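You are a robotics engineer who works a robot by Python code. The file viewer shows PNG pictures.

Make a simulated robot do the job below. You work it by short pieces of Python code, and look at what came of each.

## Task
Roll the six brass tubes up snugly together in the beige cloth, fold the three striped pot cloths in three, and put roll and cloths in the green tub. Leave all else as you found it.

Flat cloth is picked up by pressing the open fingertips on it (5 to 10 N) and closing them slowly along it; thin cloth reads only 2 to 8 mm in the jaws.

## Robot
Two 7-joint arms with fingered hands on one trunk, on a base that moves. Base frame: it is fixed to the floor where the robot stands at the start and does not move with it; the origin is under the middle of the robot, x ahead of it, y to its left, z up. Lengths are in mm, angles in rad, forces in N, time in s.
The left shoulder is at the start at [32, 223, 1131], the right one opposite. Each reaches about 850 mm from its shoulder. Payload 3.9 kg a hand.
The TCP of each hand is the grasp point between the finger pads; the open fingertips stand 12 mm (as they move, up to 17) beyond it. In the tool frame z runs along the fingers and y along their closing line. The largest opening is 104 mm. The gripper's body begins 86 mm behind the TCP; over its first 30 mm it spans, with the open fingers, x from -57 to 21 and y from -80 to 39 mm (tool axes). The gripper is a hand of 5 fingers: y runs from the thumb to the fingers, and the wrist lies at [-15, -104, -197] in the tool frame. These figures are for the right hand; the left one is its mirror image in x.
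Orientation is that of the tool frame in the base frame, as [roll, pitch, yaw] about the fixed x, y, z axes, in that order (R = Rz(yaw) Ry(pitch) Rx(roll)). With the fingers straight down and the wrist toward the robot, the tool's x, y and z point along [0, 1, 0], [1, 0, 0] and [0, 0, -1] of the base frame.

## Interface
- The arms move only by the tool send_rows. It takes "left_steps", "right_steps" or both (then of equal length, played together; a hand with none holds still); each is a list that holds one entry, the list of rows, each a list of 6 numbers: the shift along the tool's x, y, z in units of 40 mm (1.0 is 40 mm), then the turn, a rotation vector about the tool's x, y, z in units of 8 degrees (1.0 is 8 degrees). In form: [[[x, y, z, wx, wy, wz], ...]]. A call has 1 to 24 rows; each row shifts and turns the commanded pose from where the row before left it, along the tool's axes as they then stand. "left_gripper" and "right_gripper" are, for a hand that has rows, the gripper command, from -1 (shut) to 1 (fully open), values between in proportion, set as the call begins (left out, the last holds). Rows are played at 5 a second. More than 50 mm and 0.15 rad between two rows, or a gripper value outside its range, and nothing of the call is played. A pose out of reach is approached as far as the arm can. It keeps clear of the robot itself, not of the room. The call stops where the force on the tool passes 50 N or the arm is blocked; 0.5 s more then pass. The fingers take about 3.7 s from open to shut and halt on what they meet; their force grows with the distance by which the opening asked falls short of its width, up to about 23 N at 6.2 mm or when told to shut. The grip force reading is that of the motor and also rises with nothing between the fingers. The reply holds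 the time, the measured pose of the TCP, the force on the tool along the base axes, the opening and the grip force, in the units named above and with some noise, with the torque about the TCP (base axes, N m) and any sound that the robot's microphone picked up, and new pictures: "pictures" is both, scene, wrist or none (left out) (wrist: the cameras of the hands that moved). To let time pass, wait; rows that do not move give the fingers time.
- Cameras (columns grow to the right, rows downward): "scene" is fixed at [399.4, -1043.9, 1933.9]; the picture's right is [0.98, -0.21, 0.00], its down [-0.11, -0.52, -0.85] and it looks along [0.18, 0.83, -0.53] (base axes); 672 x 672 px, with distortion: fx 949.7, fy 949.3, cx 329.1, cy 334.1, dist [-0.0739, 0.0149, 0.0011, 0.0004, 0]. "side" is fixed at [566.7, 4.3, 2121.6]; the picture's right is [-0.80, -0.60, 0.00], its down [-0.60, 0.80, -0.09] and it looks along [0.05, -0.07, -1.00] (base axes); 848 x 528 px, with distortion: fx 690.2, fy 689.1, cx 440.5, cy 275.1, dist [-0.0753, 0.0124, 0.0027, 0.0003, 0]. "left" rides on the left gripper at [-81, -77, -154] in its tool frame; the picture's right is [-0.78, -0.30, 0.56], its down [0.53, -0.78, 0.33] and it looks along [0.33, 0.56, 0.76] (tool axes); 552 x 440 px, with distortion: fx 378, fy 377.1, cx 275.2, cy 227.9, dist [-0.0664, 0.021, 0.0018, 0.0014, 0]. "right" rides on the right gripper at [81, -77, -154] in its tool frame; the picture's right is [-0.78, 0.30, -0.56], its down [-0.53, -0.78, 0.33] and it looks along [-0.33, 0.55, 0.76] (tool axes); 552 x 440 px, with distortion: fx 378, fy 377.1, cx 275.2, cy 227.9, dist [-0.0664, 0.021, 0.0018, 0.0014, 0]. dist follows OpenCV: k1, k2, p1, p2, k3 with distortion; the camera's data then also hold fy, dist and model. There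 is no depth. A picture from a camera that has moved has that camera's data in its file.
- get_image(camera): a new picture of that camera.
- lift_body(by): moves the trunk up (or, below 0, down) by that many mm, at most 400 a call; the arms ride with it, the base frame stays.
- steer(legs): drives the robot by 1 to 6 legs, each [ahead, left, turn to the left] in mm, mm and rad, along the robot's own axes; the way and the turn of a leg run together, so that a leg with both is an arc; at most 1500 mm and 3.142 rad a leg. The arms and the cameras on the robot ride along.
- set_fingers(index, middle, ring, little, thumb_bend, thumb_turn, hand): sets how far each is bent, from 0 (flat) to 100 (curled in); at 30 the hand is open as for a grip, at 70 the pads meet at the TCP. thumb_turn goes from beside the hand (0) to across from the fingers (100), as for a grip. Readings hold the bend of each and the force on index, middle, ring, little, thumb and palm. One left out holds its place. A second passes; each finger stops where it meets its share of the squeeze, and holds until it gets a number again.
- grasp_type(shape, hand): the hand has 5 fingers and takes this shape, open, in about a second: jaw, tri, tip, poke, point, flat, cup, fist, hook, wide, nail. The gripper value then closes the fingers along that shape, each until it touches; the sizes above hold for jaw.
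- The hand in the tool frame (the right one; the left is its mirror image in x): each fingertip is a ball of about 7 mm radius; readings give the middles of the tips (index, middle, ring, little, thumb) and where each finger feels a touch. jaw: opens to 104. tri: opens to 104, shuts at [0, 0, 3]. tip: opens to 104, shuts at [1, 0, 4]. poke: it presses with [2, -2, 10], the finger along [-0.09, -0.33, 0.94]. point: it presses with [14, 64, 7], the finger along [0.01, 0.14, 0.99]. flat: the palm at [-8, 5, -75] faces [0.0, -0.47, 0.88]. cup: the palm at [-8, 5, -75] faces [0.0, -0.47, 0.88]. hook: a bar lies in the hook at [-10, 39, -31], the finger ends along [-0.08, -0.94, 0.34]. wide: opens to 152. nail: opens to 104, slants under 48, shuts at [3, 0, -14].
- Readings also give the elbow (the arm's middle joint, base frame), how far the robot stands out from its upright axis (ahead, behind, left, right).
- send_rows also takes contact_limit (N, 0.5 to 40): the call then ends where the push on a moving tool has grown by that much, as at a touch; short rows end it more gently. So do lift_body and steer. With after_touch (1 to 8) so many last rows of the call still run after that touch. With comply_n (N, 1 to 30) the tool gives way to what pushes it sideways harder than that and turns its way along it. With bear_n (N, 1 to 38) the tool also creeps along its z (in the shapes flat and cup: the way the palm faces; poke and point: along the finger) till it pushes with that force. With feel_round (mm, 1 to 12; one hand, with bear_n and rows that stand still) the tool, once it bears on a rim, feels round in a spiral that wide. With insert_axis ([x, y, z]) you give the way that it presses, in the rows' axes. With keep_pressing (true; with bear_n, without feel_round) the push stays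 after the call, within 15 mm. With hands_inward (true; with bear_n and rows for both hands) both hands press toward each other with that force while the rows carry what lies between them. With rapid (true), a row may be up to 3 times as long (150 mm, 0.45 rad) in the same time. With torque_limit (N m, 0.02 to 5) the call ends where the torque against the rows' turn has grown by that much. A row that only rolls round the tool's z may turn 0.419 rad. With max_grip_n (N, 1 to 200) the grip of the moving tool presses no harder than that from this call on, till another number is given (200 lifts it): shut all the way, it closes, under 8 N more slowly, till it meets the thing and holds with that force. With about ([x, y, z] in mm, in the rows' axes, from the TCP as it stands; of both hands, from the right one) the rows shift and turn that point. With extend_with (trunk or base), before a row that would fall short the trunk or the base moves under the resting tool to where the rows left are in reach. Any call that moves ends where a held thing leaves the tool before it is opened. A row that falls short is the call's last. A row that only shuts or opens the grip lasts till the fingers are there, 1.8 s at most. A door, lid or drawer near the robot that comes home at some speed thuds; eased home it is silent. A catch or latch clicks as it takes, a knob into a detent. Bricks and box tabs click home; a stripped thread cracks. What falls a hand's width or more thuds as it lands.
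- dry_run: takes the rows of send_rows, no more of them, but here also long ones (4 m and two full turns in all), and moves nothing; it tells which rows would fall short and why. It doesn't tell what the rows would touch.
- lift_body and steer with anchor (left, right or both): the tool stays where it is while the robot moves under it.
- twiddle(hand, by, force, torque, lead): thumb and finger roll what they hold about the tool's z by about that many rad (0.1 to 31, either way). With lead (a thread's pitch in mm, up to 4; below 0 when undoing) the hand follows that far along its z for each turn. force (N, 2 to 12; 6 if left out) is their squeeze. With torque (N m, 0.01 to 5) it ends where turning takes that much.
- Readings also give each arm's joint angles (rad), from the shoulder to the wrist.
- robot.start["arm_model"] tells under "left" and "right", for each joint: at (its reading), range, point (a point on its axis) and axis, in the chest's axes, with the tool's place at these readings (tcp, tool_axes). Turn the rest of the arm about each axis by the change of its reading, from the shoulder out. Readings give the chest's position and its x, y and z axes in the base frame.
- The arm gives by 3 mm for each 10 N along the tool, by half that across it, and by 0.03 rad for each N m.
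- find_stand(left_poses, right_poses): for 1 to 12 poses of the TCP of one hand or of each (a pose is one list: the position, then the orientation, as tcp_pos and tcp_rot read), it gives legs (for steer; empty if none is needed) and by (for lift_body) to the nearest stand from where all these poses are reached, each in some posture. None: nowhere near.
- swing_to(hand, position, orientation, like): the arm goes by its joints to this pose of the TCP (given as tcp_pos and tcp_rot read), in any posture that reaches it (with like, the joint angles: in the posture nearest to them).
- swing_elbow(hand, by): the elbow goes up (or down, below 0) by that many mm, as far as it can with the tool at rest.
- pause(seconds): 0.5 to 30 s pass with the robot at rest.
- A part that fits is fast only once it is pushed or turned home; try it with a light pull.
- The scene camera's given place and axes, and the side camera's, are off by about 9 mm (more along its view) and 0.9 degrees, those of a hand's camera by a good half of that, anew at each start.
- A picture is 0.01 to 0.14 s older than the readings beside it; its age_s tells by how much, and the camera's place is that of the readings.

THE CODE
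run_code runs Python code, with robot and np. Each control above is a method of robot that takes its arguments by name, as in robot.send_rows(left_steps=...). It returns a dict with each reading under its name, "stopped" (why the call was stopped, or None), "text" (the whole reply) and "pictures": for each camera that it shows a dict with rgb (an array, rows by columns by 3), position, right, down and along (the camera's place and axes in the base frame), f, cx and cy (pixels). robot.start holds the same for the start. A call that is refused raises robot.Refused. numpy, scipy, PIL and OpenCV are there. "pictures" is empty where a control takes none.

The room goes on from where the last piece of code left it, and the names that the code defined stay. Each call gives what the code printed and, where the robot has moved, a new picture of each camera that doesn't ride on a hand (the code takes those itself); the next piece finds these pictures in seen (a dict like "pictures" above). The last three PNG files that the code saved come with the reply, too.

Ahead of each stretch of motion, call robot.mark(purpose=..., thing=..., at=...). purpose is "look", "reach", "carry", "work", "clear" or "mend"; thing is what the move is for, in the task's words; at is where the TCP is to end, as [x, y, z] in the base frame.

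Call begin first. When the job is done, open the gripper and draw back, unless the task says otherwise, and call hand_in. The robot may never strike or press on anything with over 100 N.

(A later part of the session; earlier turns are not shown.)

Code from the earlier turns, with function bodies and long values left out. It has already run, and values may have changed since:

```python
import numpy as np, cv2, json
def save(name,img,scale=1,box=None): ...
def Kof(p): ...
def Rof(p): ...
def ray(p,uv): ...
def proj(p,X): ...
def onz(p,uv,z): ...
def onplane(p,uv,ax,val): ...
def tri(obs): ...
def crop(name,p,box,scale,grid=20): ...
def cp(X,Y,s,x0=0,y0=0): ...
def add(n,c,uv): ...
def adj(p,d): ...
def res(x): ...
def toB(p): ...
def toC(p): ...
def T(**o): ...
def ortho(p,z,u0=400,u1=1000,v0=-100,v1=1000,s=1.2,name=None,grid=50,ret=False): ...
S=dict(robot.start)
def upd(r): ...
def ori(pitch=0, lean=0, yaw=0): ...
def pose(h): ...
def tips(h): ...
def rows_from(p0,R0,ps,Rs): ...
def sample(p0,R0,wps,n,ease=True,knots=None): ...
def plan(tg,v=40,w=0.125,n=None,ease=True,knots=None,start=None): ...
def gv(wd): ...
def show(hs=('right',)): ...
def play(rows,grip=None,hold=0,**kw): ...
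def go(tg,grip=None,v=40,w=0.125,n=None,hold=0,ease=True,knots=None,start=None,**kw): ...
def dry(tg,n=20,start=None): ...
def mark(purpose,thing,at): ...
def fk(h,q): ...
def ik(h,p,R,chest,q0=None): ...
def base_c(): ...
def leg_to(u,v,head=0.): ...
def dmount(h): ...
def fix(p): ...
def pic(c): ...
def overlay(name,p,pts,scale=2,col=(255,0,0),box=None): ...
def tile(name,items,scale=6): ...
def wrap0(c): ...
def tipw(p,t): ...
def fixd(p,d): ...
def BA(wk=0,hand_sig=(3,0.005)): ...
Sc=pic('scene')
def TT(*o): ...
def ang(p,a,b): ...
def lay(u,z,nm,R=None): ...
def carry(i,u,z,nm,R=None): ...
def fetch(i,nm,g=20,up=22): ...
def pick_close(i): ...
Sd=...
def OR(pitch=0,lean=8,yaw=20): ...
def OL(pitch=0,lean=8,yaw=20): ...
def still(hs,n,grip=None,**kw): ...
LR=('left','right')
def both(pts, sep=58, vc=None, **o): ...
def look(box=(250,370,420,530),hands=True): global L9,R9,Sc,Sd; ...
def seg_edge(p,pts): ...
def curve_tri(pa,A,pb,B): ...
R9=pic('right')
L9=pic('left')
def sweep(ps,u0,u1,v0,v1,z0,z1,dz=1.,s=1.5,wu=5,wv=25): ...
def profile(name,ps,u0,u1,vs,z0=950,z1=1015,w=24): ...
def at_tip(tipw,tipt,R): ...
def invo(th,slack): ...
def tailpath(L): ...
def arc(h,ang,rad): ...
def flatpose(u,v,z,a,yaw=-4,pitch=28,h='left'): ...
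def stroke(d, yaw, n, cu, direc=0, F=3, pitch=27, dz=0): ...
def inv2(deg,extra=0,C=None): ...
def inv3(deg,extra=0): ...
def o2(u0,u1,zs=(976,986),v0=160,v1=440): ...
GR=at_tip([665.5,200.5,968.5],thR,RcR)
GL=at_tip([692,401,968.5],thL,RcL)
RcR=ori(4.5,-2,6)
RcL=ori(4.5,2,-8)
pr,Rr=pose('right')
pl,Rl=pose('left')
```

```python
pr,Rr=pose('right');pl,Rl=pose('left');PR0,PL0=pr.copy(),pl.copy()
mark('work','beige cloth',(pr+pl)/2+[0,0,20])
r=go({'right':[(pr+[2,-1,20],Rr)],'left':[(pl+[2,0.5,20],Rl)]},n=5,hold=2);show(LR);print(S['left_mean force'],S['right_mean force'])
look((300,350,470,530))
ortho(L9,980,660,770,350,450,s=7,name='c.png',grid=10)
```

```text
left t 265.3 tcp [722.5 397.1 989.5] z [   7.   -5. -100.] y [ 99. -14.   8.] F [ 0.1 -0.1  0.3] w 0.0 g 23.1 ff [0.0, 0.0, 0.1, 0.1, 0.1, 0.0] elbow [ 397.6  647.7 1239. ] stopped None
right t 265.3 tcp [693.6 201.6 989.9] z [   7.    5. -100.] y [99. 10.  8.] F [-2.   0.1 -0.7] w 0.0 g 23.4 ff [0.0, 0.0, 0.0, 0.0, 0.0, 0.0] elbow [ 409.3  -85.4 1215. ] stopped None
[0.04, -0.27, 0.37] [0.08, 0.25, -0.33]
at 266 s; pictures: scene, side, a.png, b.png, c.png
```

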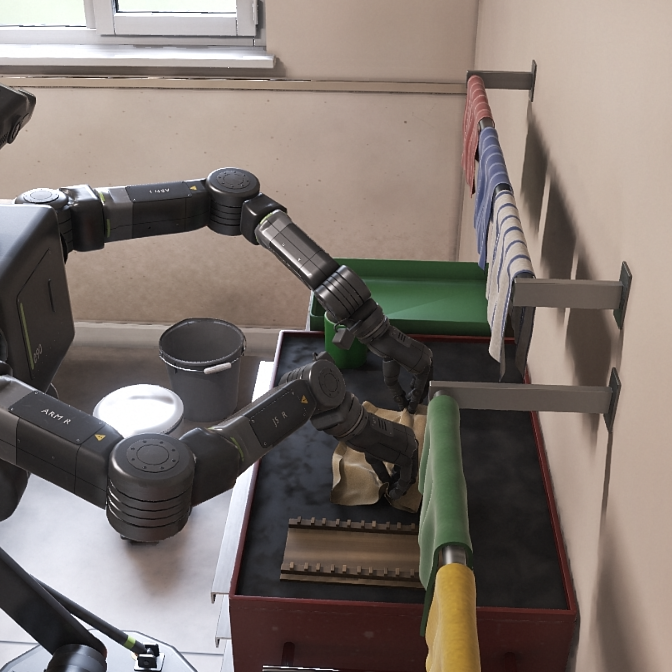

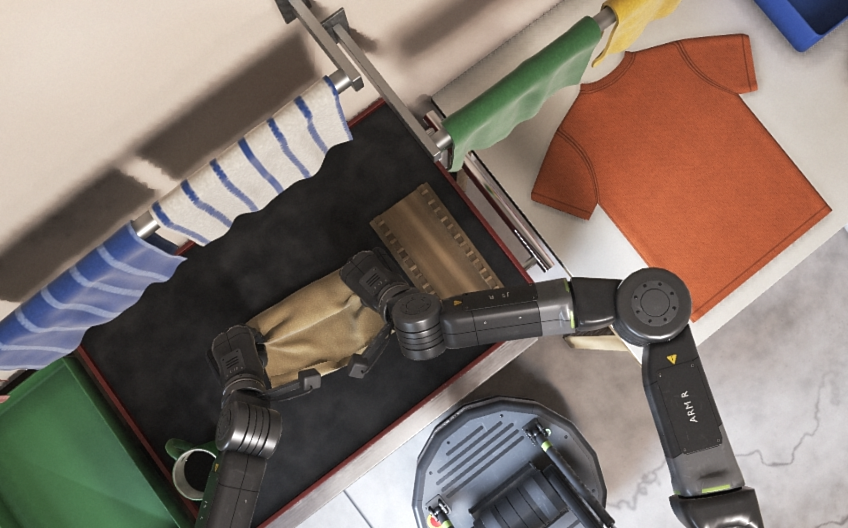

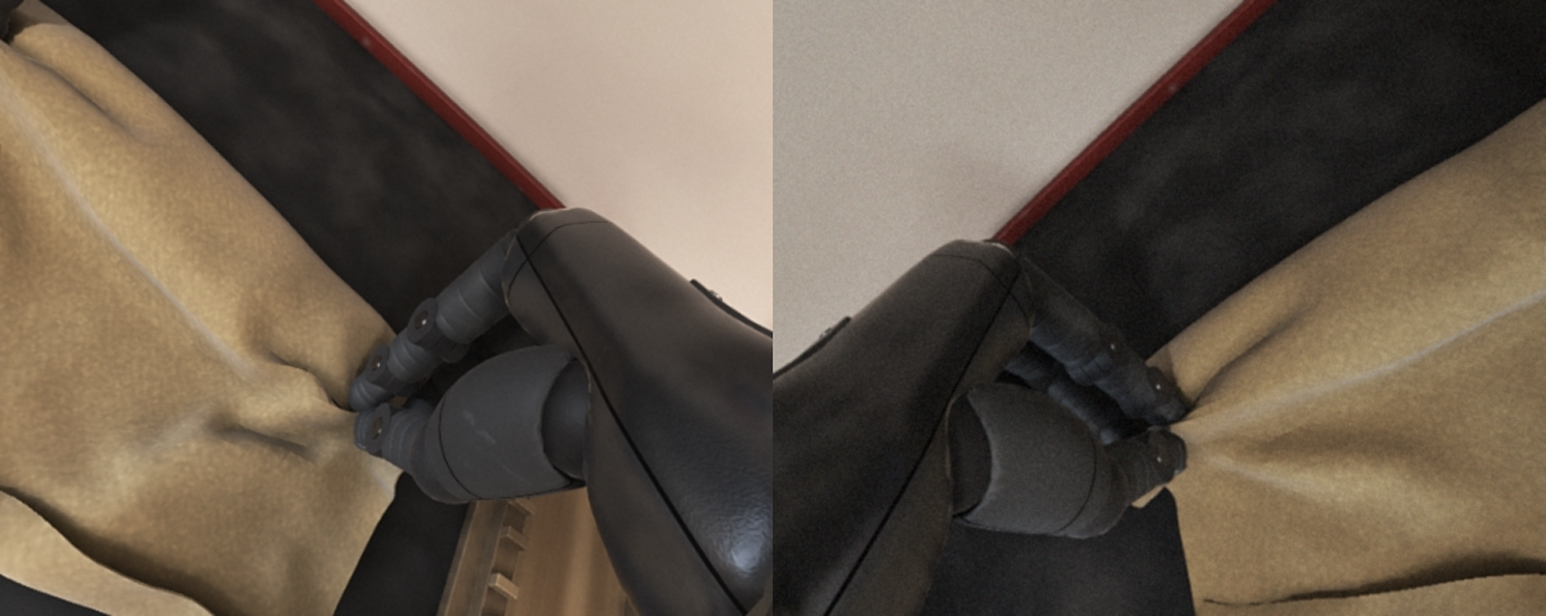

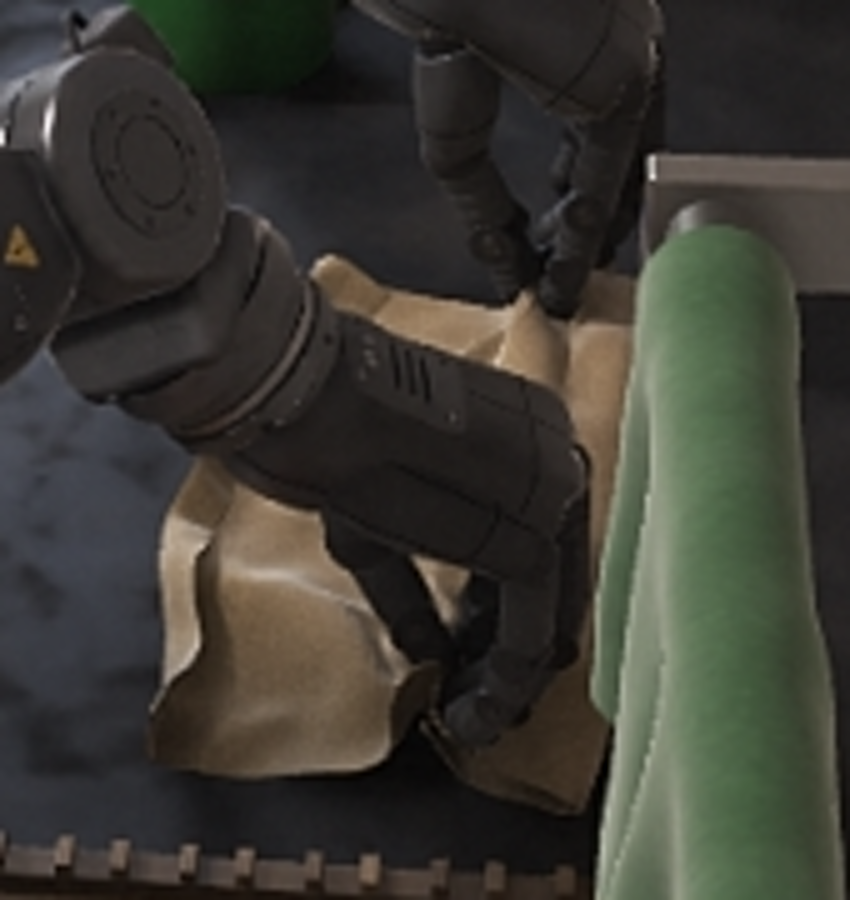

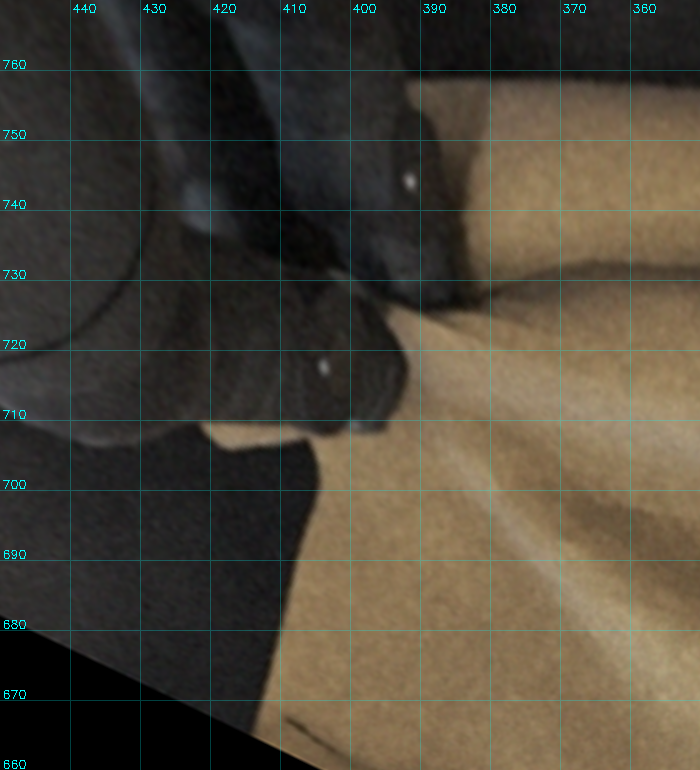

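```python
pr,Rr=pose('right');pl,Rl=pose('left')
r=go({'right':[(pr+[14,-2.5,28],Rr)],'left':[(pl+[14,-1.5,28],Rl)]},n=7,hold=3);show(LR);print(S['left_mean force'],S['right_mean force'])
look((300,330,470,530))
```

```text
left t 269.8 tcp [ 736.5  395.8 1017.4] z [   7.   -5. -100.] y [ 99. -14.   8.] F [-0.1 -0.4 -0.2] w 0.0 g 23.0 ff [0.0, 0.0, 0.1, 0.0, 0.0, 0.0] elbow [ 401.4  641.5 1251. ] stopped None
right t 269.8 tcp [ 708.   199.4 1017.9] z [   7.    5. -100.] y [99. 10.  8.] F [-0.   0.5 -0.5] w 0.0 g 23.1 ff [0.0, 0.1, 0.0, 0.1, 0.1, 0.1] elbow [ 412.4  -81.4 1228. ] stopped None
[-0.07, -0.52, -0.27] [0.1, 0.49, -0.51]
at 270 s; pictures: scene, side, a.png, b.png
```

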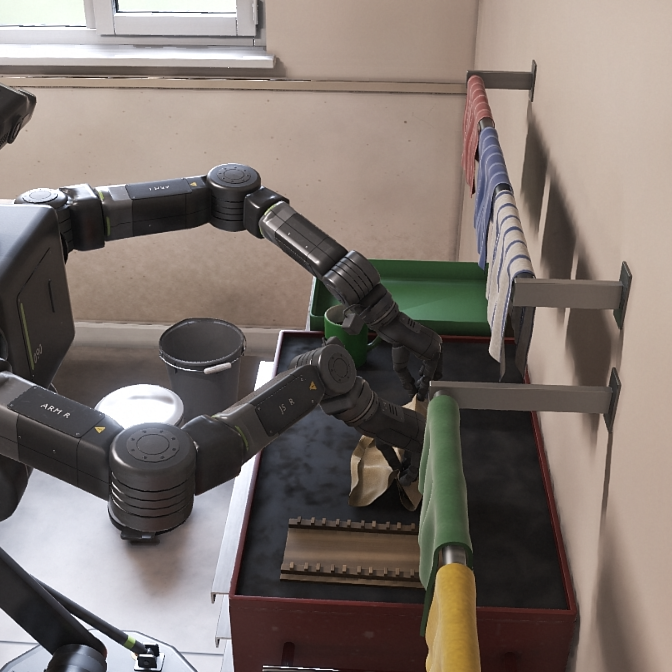

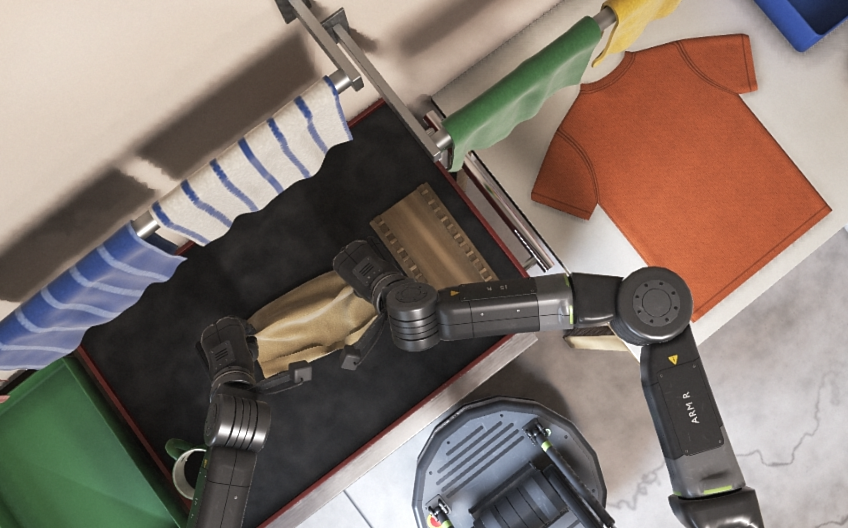

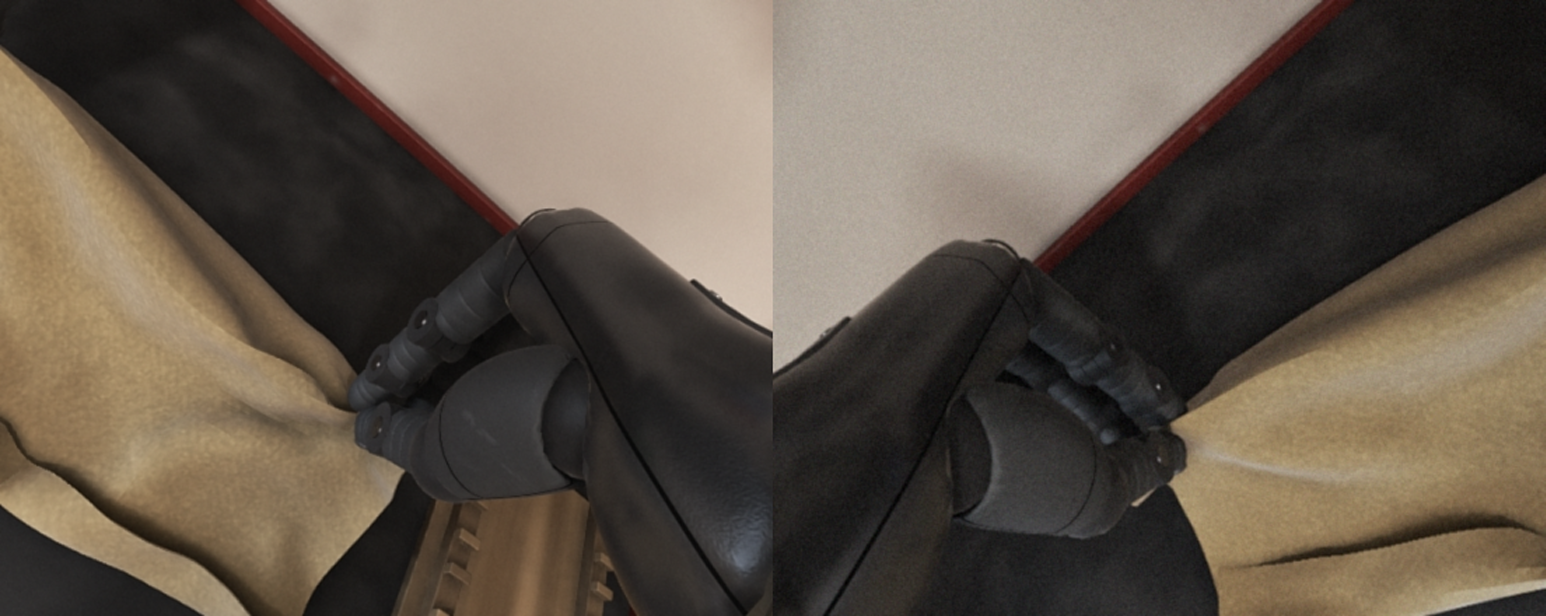

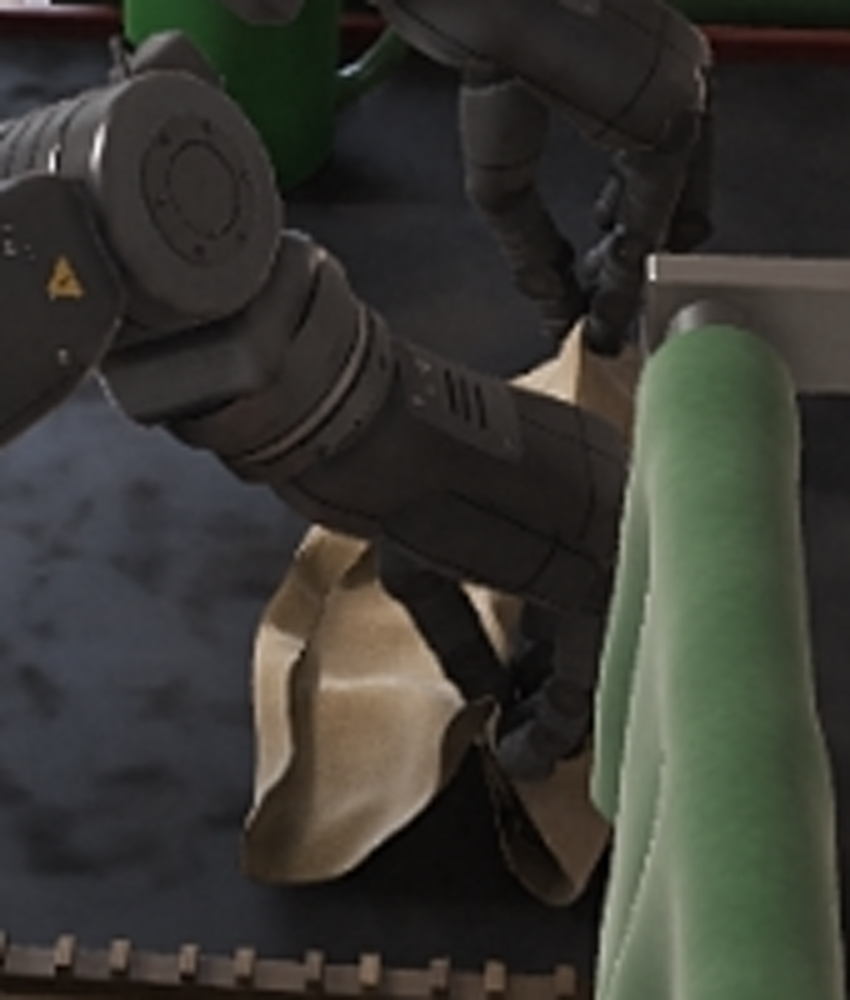

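```python
pr,Rr=pose('right');pl,Rl=pose('left')
r=go({'right':[(pr+[4,-1.2,24],Rr)],'left':[(pl+[4,0.2,24],Rl)]},n=6,hold=3);show(LR);print(S['left_mean force'],S['right_mean force'])
look((300,330,470,530))
```

```text
left t 274.2 tcp [ 740.9  396.1 1041.4] z [   7.   -5. -100.] y [ 99. -14.   8.] F [ 0.  -0.5 -1. ] w 0.0 g 23.5 ff [0.1, 0.1, 0.1, 0.1, 0.1, 0.0] elbow [ 401.9  639.6 1265. ] stopped None
right t 274.2 tcp [ 712.2  198.4 1041.9] z [   7.    5. -100.] y [99. 10.  8.] F [ 0.2  0.6 -0.5] w 0.0 g 23.8 ff [0.0, 0.0, 0.0, 0.0, 0.0, 0.1] elbow [ 413.4  -81.2 1238. ] stopped None
[-0.03, -0.48, -1.07] [0.3, 0.36, -0.6]
at 275 s; pictures: scene, side, a.png, b.png
```

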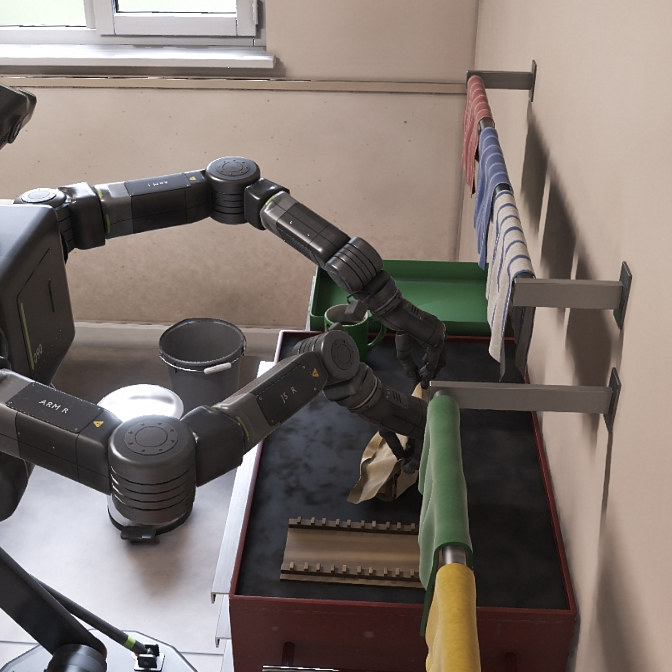

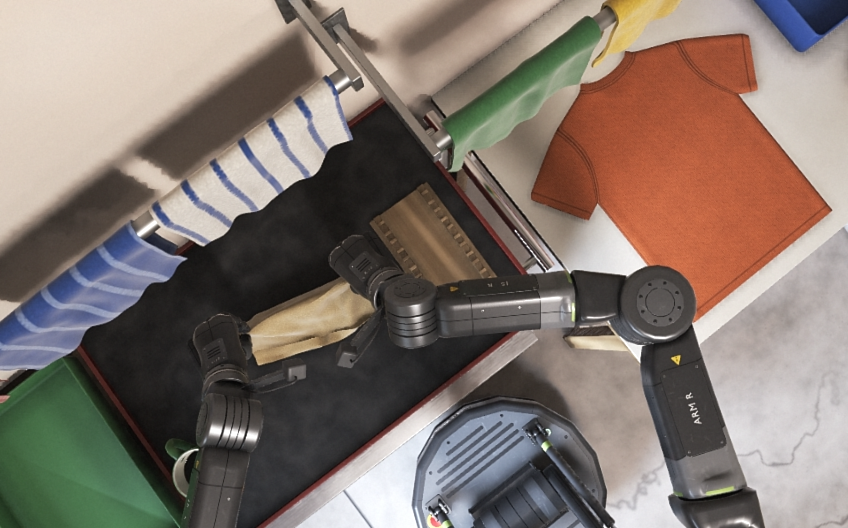

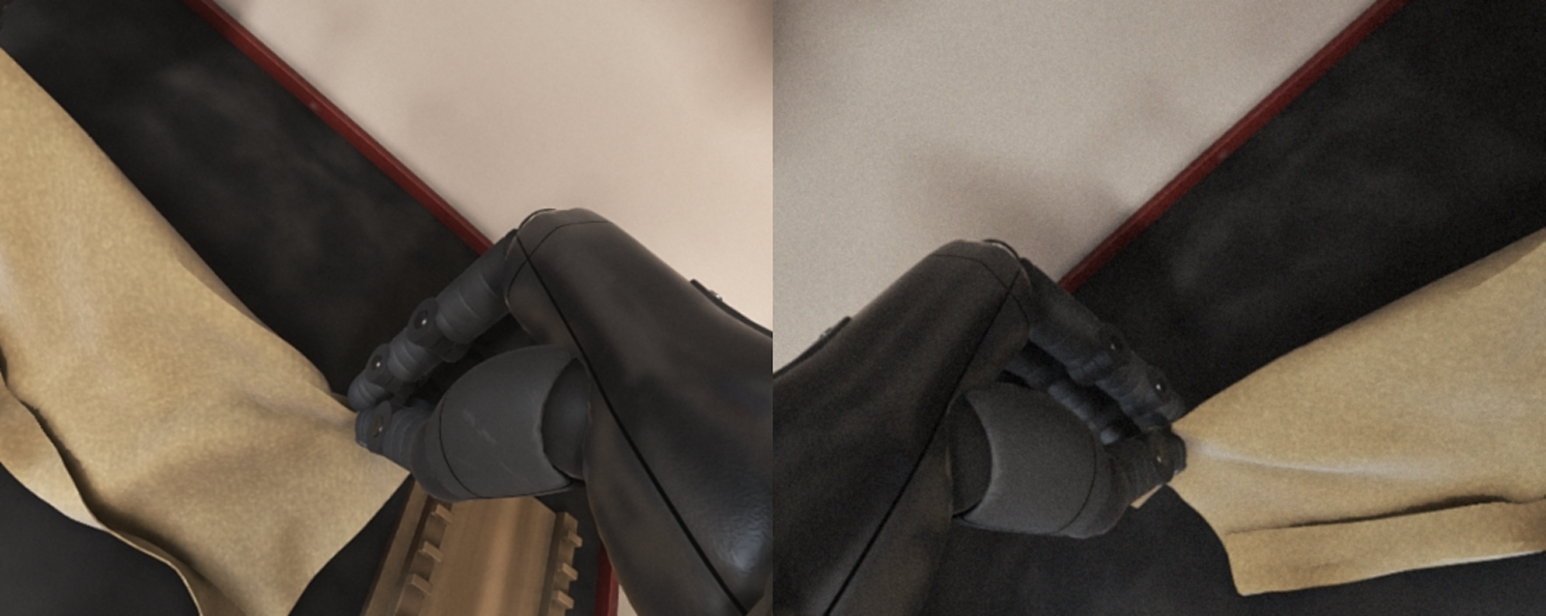

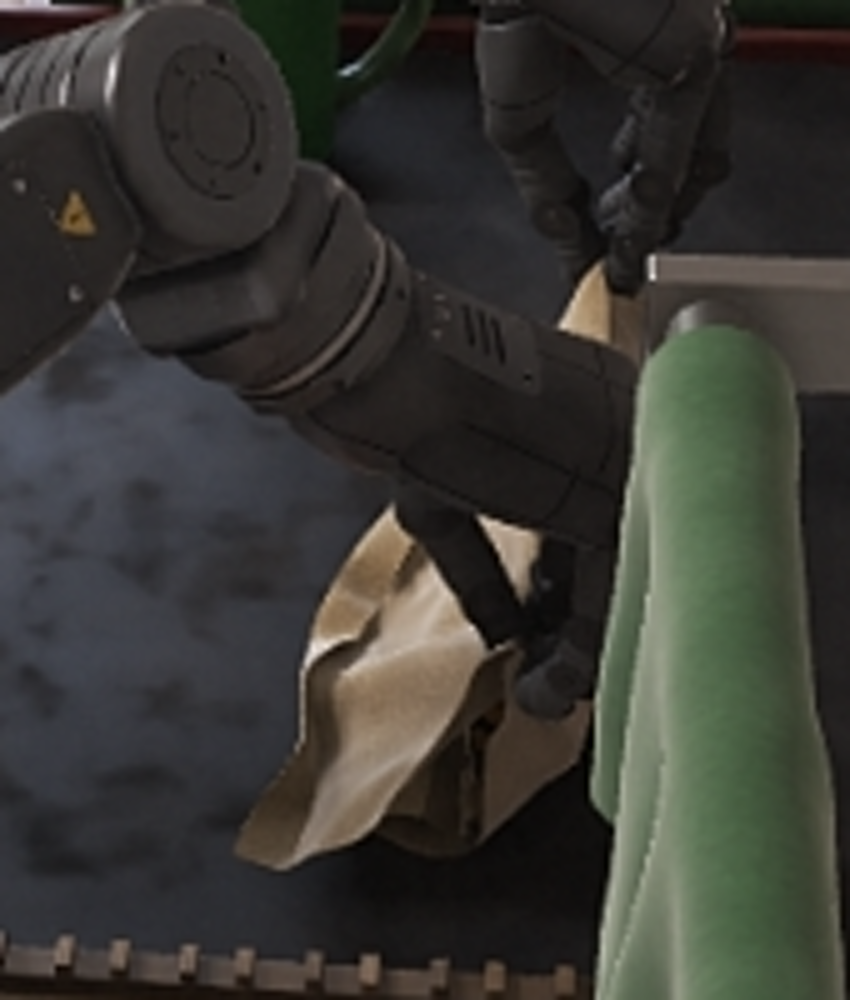

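```python
ims=[pic('scene')['rgb'].astype(float) for i in range(6)]
q=dict(Sc);q['rgb']=np.clip((np.mean(ims,0)/255)**0.6*255,0,255).astype(np.uint8)
crop('a.png',q,(340,435,425,515),12,grid=10)
ortho(Sd,985,620,800,130,460,s=3,name='b.png',grid=20)
print(tips('right'))
```

```text
[[ 716.7  205.4 1038. ]
 [ 714.3  185.  1036.6]
 [ 715.1  171.5 1040.8]
 [ 718.5  156.4 1051.7]
 [ 707.6  197.4 1038.2]]
at 277 s; pictures: a.png, b.png
```

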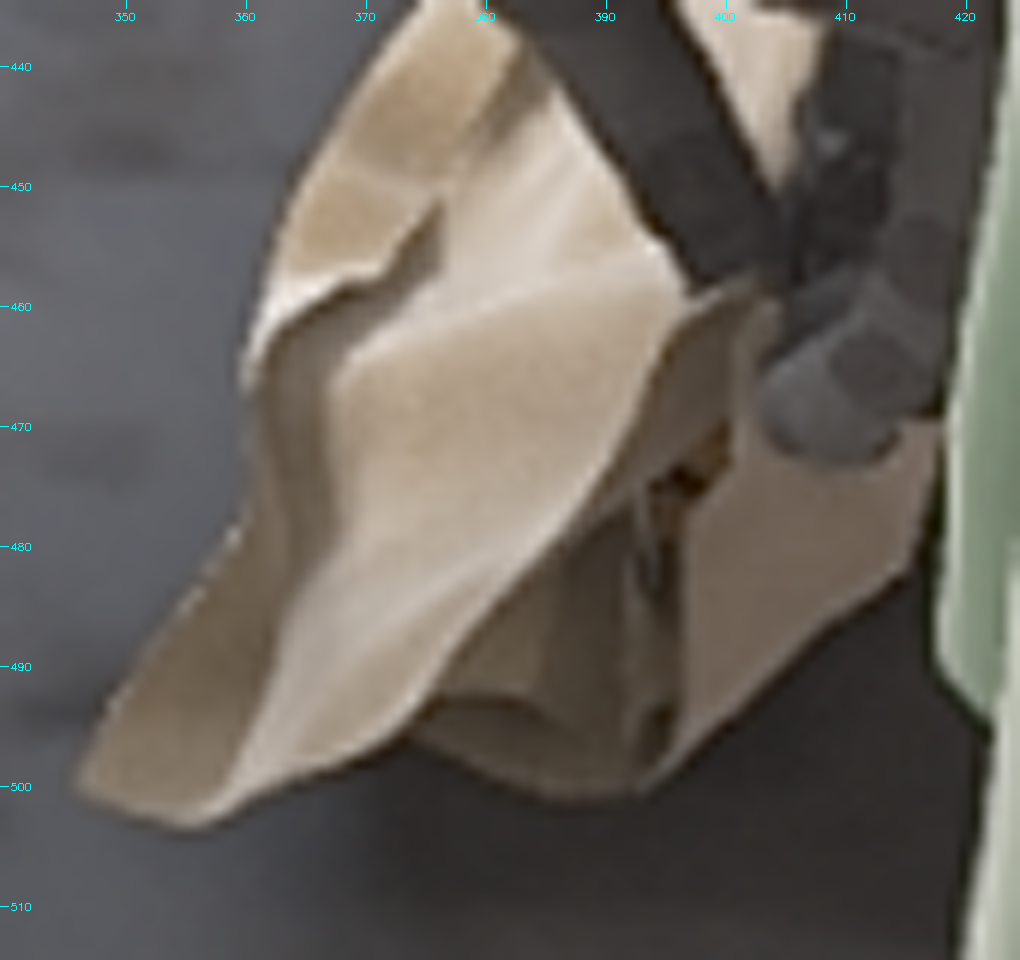

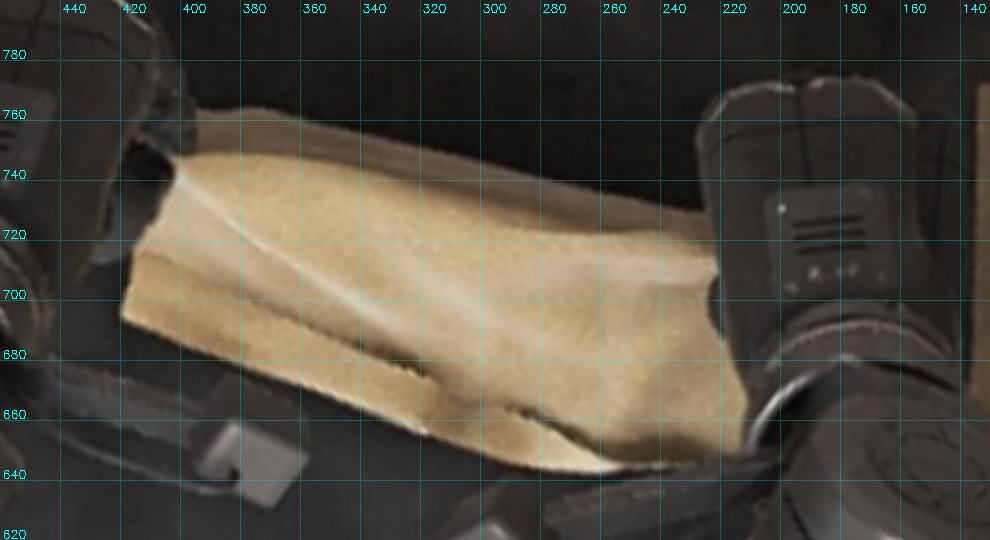

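```python
a=((1238-773)/1.4,595/1.4)
P=[toC(onz(L9,a,z)) for z in (965,975,985,995)];print(np.round(P))
sd=proj(Sd,toB([696,419,985]));print(sd)
print(TT((L9,a),(Sd,np.ravel(sd))))
a=((1228-773)/1.4,533/1.4);sd=proj(Sd,toB([716,414,985]));print(TT((L9,a),(Sd,np.ravel(sd))))
print(tips('left')[4], S['left_ft_force'])
for z in (962,970,980): print(toC(onz(Sc,(346,499),z)),toC(onz(Sc,(373,494),z)),toC(onz(Sc,(396,474),z)),toC(onz(Sc,(392,501),z)))
```

```text
[[698. 425. 965.]
 [695. 421. 975.]
 [693. 417. 985.]
 [690. 412. 995.]]
[[257.7 363.9]]
(array([697.6, 423.4, 968. ]), [[-0.0, -1.5], [0.1, 0.5]])
(array([719.3, 416. , 970.1]), [[-1.0, 2.7], [0.3, -1.0]])
[ 733.7  396.4 1038.3] [-0.1, -0.5, -1.0]
[626.1 190.1 962. ] [666.4 203.7 962. ] [701.2 252.3 962. ] [695.2 189.6 962. ]
[626.4 181.1 970. ] [666.4 194.6 970. ] [700.9 242.8 970. ] [695.  180.7 970. ]
[626.8 169.9 980. ] [666.4 183.3 980. ] [700.5 231.  980. ] [694.6 169.5 980. ]
at 277 s; pictures: none, as the robot has not moved
```

```python
pr,Rr=pose('right');pl,Rl=pose('left')
mark('mend','beige cloth',[684,203,978])
tg={'right':[([699,200.5,1016],Rr),([688,202.5,992],Rr),([683,203,977],Rr)],'left':[([731,396,1015],Rl),([721,396.5,992],Rl),([717,396.5,978],Rl)]}
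r=go(tg,n=8);show(LR)
r=still(['right'],3,{'right':44})
pr,Rr=pose('right')
r=go({'right':[(pr+[0,0,26],Rr)]},n=4,hold=1);show(['right']);print(tips('right'))
look((300,350,470,530))
ortho(R9,968,620,780,140,300,s=5,name='c.png',grid=10)
```

```text
left t 278.8 tcp [716.8 396.7 980.5] z [   7.   -5. -100.] y [ 99. -14.   8.] F [0.4 0.5 4.5] w 0.0 g 22.8 ff [0.0, 0.0, 0.0, 0.0, 0.0, 0.1] elbow [ 396.   649.4 1236. ] stopped None
right t 278.8 tcp [682.8 202.9 977.4] z [   7.    5. -100.] y [99. 10.  8.] F [0.4 0.6 0.9] w 0.0 g 22.9 ff [0.0, 0.0, 0.0, 0.1, 0.0, 0.1] elbow [ 407.   -88.1 1208. ] stopped None
right t 282.2 tcp [ 682.7  203.9 1002.4] z [   7.    5. -100.] y [99. 10.  8.] F [ 0.2  0.2 -0.1] w 42.4 g 0.0 ff [0.1, 0.1, 0.0, 0.0, 0.1, 0.1] elbow [ 407.6  -90.1 1219. ] stopped None
[[ 710.7  213.2 1000.9]
 [ 714.   195.9 1000.6]
 [ 715.5  179.  1003.1]
 [ 717.4  164.4 1014.1]
 [ 653.4  200.7  997.2]]
at 282 s; pictures: scene, side, a.png, b.png, c.png
```

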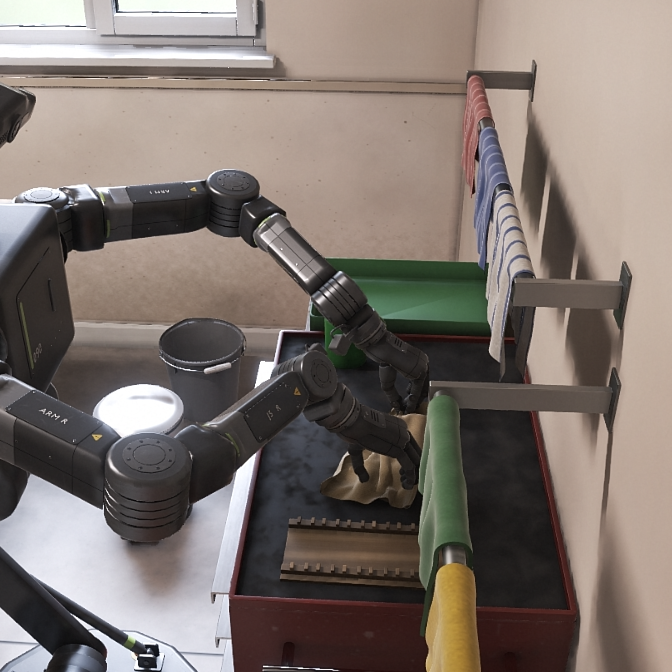

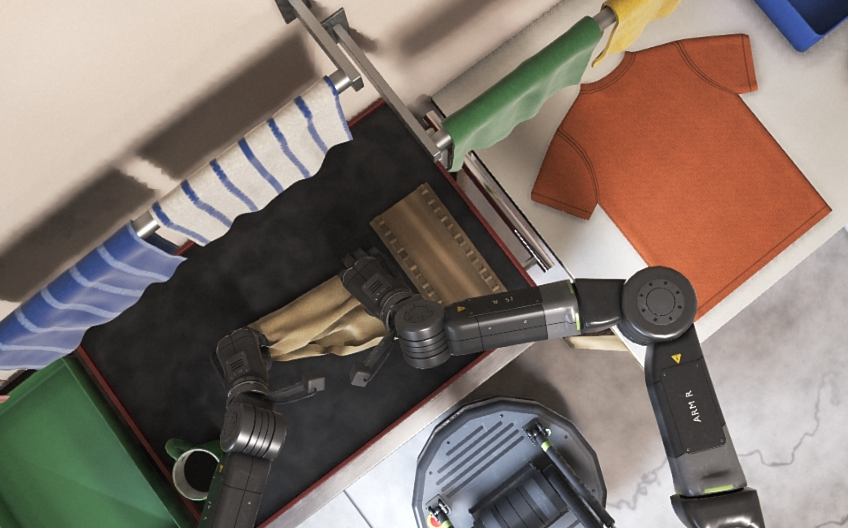

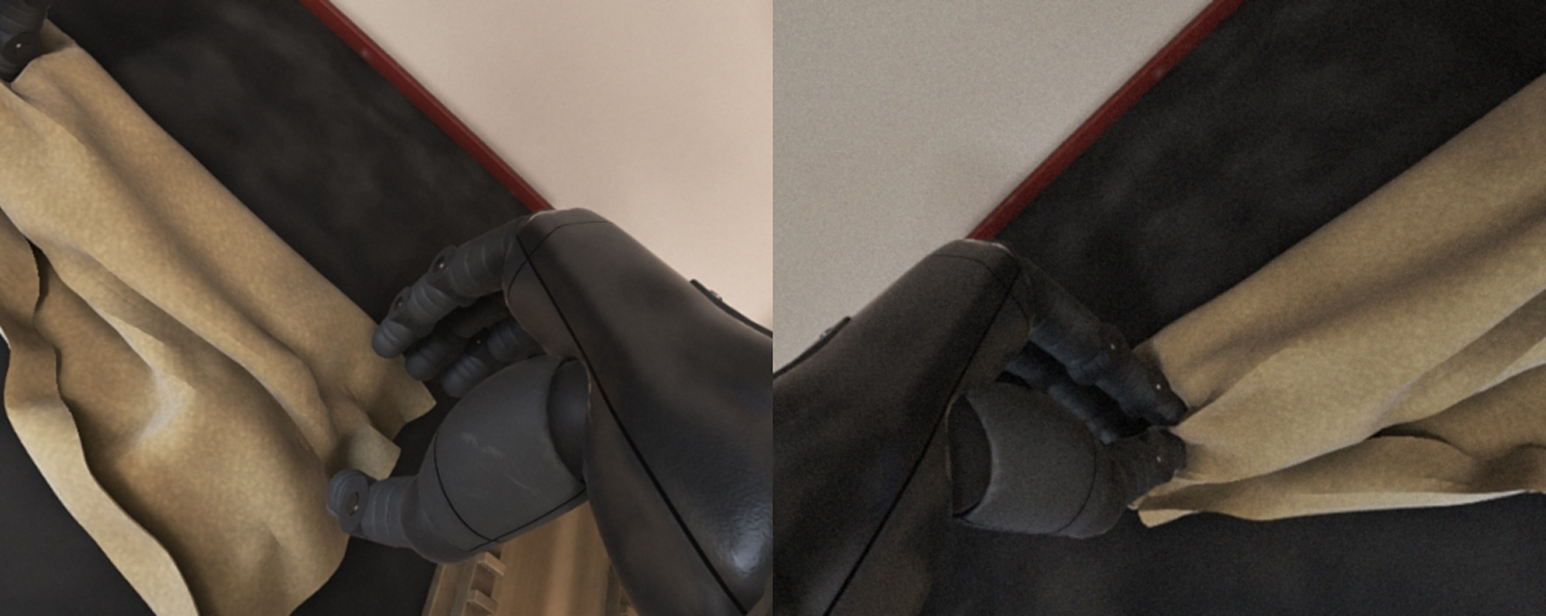

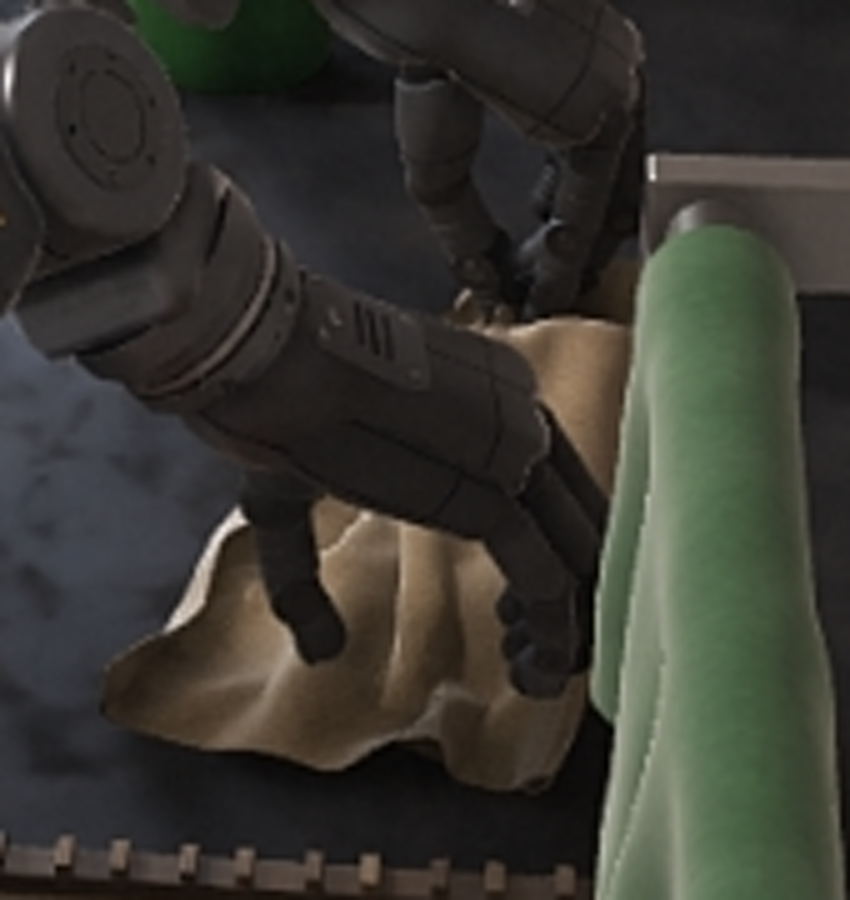

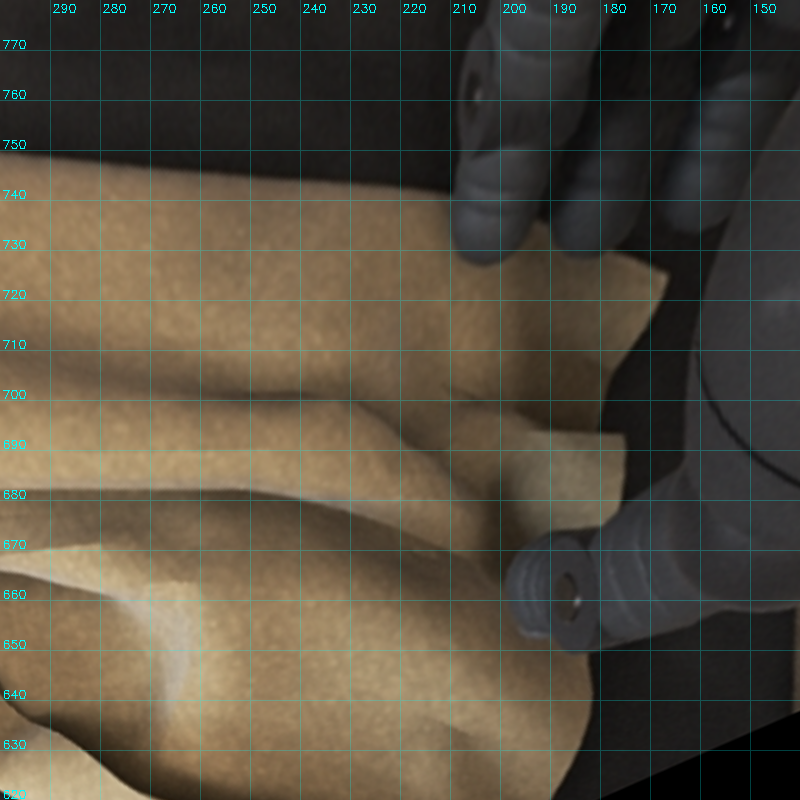

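```python
RcR=ori(3.3,-3,-3)
pr,Rr=pose('right');T_=tips('right');thR=Rr.T@(T_[4]-pr);inR=Rr.T@(T_[0]-pr)
GR=at_tip([655.5,206,968.3],thR,RcR);print(GR,GR+RcR@inR)
pl,Rl=pose('left')
tg={'right':[(GR+[0,0,22],RcR),(GR+[0,0,4],RcR)],'left':[(pl+[0,0,3],Rl),(pl+[0,0,5],Rl)]}
dry(tg,n=5)
mark('reach','beige cloth',GR)
r=go(tg,n=5);show(LR)
r=still(['right'],4,bear_n=8);show(['right']);print(tips('right'))
look((300,350,470,530))
crop('c.png',Sc,(340,460,425,520),12,grid=0)
```

```text
[685.1 204.6 972.9] [714.1 209.4 971. ]
every row is in reach
left fingertips at the last pose, as now bent (base frame): [[800.0, 180.0, 979.0], [803.0, 200.0, 979.0], [809.0, 214.0, 982.0], [816.0, 227.0, 994.0], [791.0, 191.0, 980.0]]
right fingertips at the last pose, as now bent (base frame): [[744.0, 8.0, 975.0], [739.0, -9.0, 974.0], [734.0, -25.0, 977.0], [730.0, -40.0, 989.0], [686.0, 21.0, 972.0]]
left t 283.6 tcp [717.1 396.7 983.6] z [   7.   -5. -100.] y [ 99. -14.   8.] F [-0.   0.1  0.7] w 0.0 g 23.3 ff [0.0, 0.1, 0.0, 0.0, 0.0, 0.0] elbow [ 395.8  650.4 1237. ] stopped None
right t 283.6 tcp [685.  204.5 977. ] z [   6.    5. -100.] y [100.  -6.   6.] F [ 0.2 -0.   0. ] w 42.4 g 0.0 ff [0.0, 0.0, 0.0, 0.0, 0.1, 0.0] elbow [ 413.1  -72.9 1207. ] stopped None
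right t 284.6 tcp [685.3 204.8 974.9] z [   6.    5. -100.] y [100.  -6.   6.] F [-1.3 -0.4  8.6] w 43.6 g 0.1 ff [0.1, 0.1, 0.0, 0.0, 0.1, 0.1] elbow [ 412.9  -72.  1205. ] stopped None
[[714.3 209.4 973. ]
 [714.9 191.9 972.4]
 [713.7 174.9 974.7]
 [713.4 160.  985.5]
 [653.7 205.7 970.1]]
at 285 s; pictures: scene, side, a.png, b.png, c.png
```

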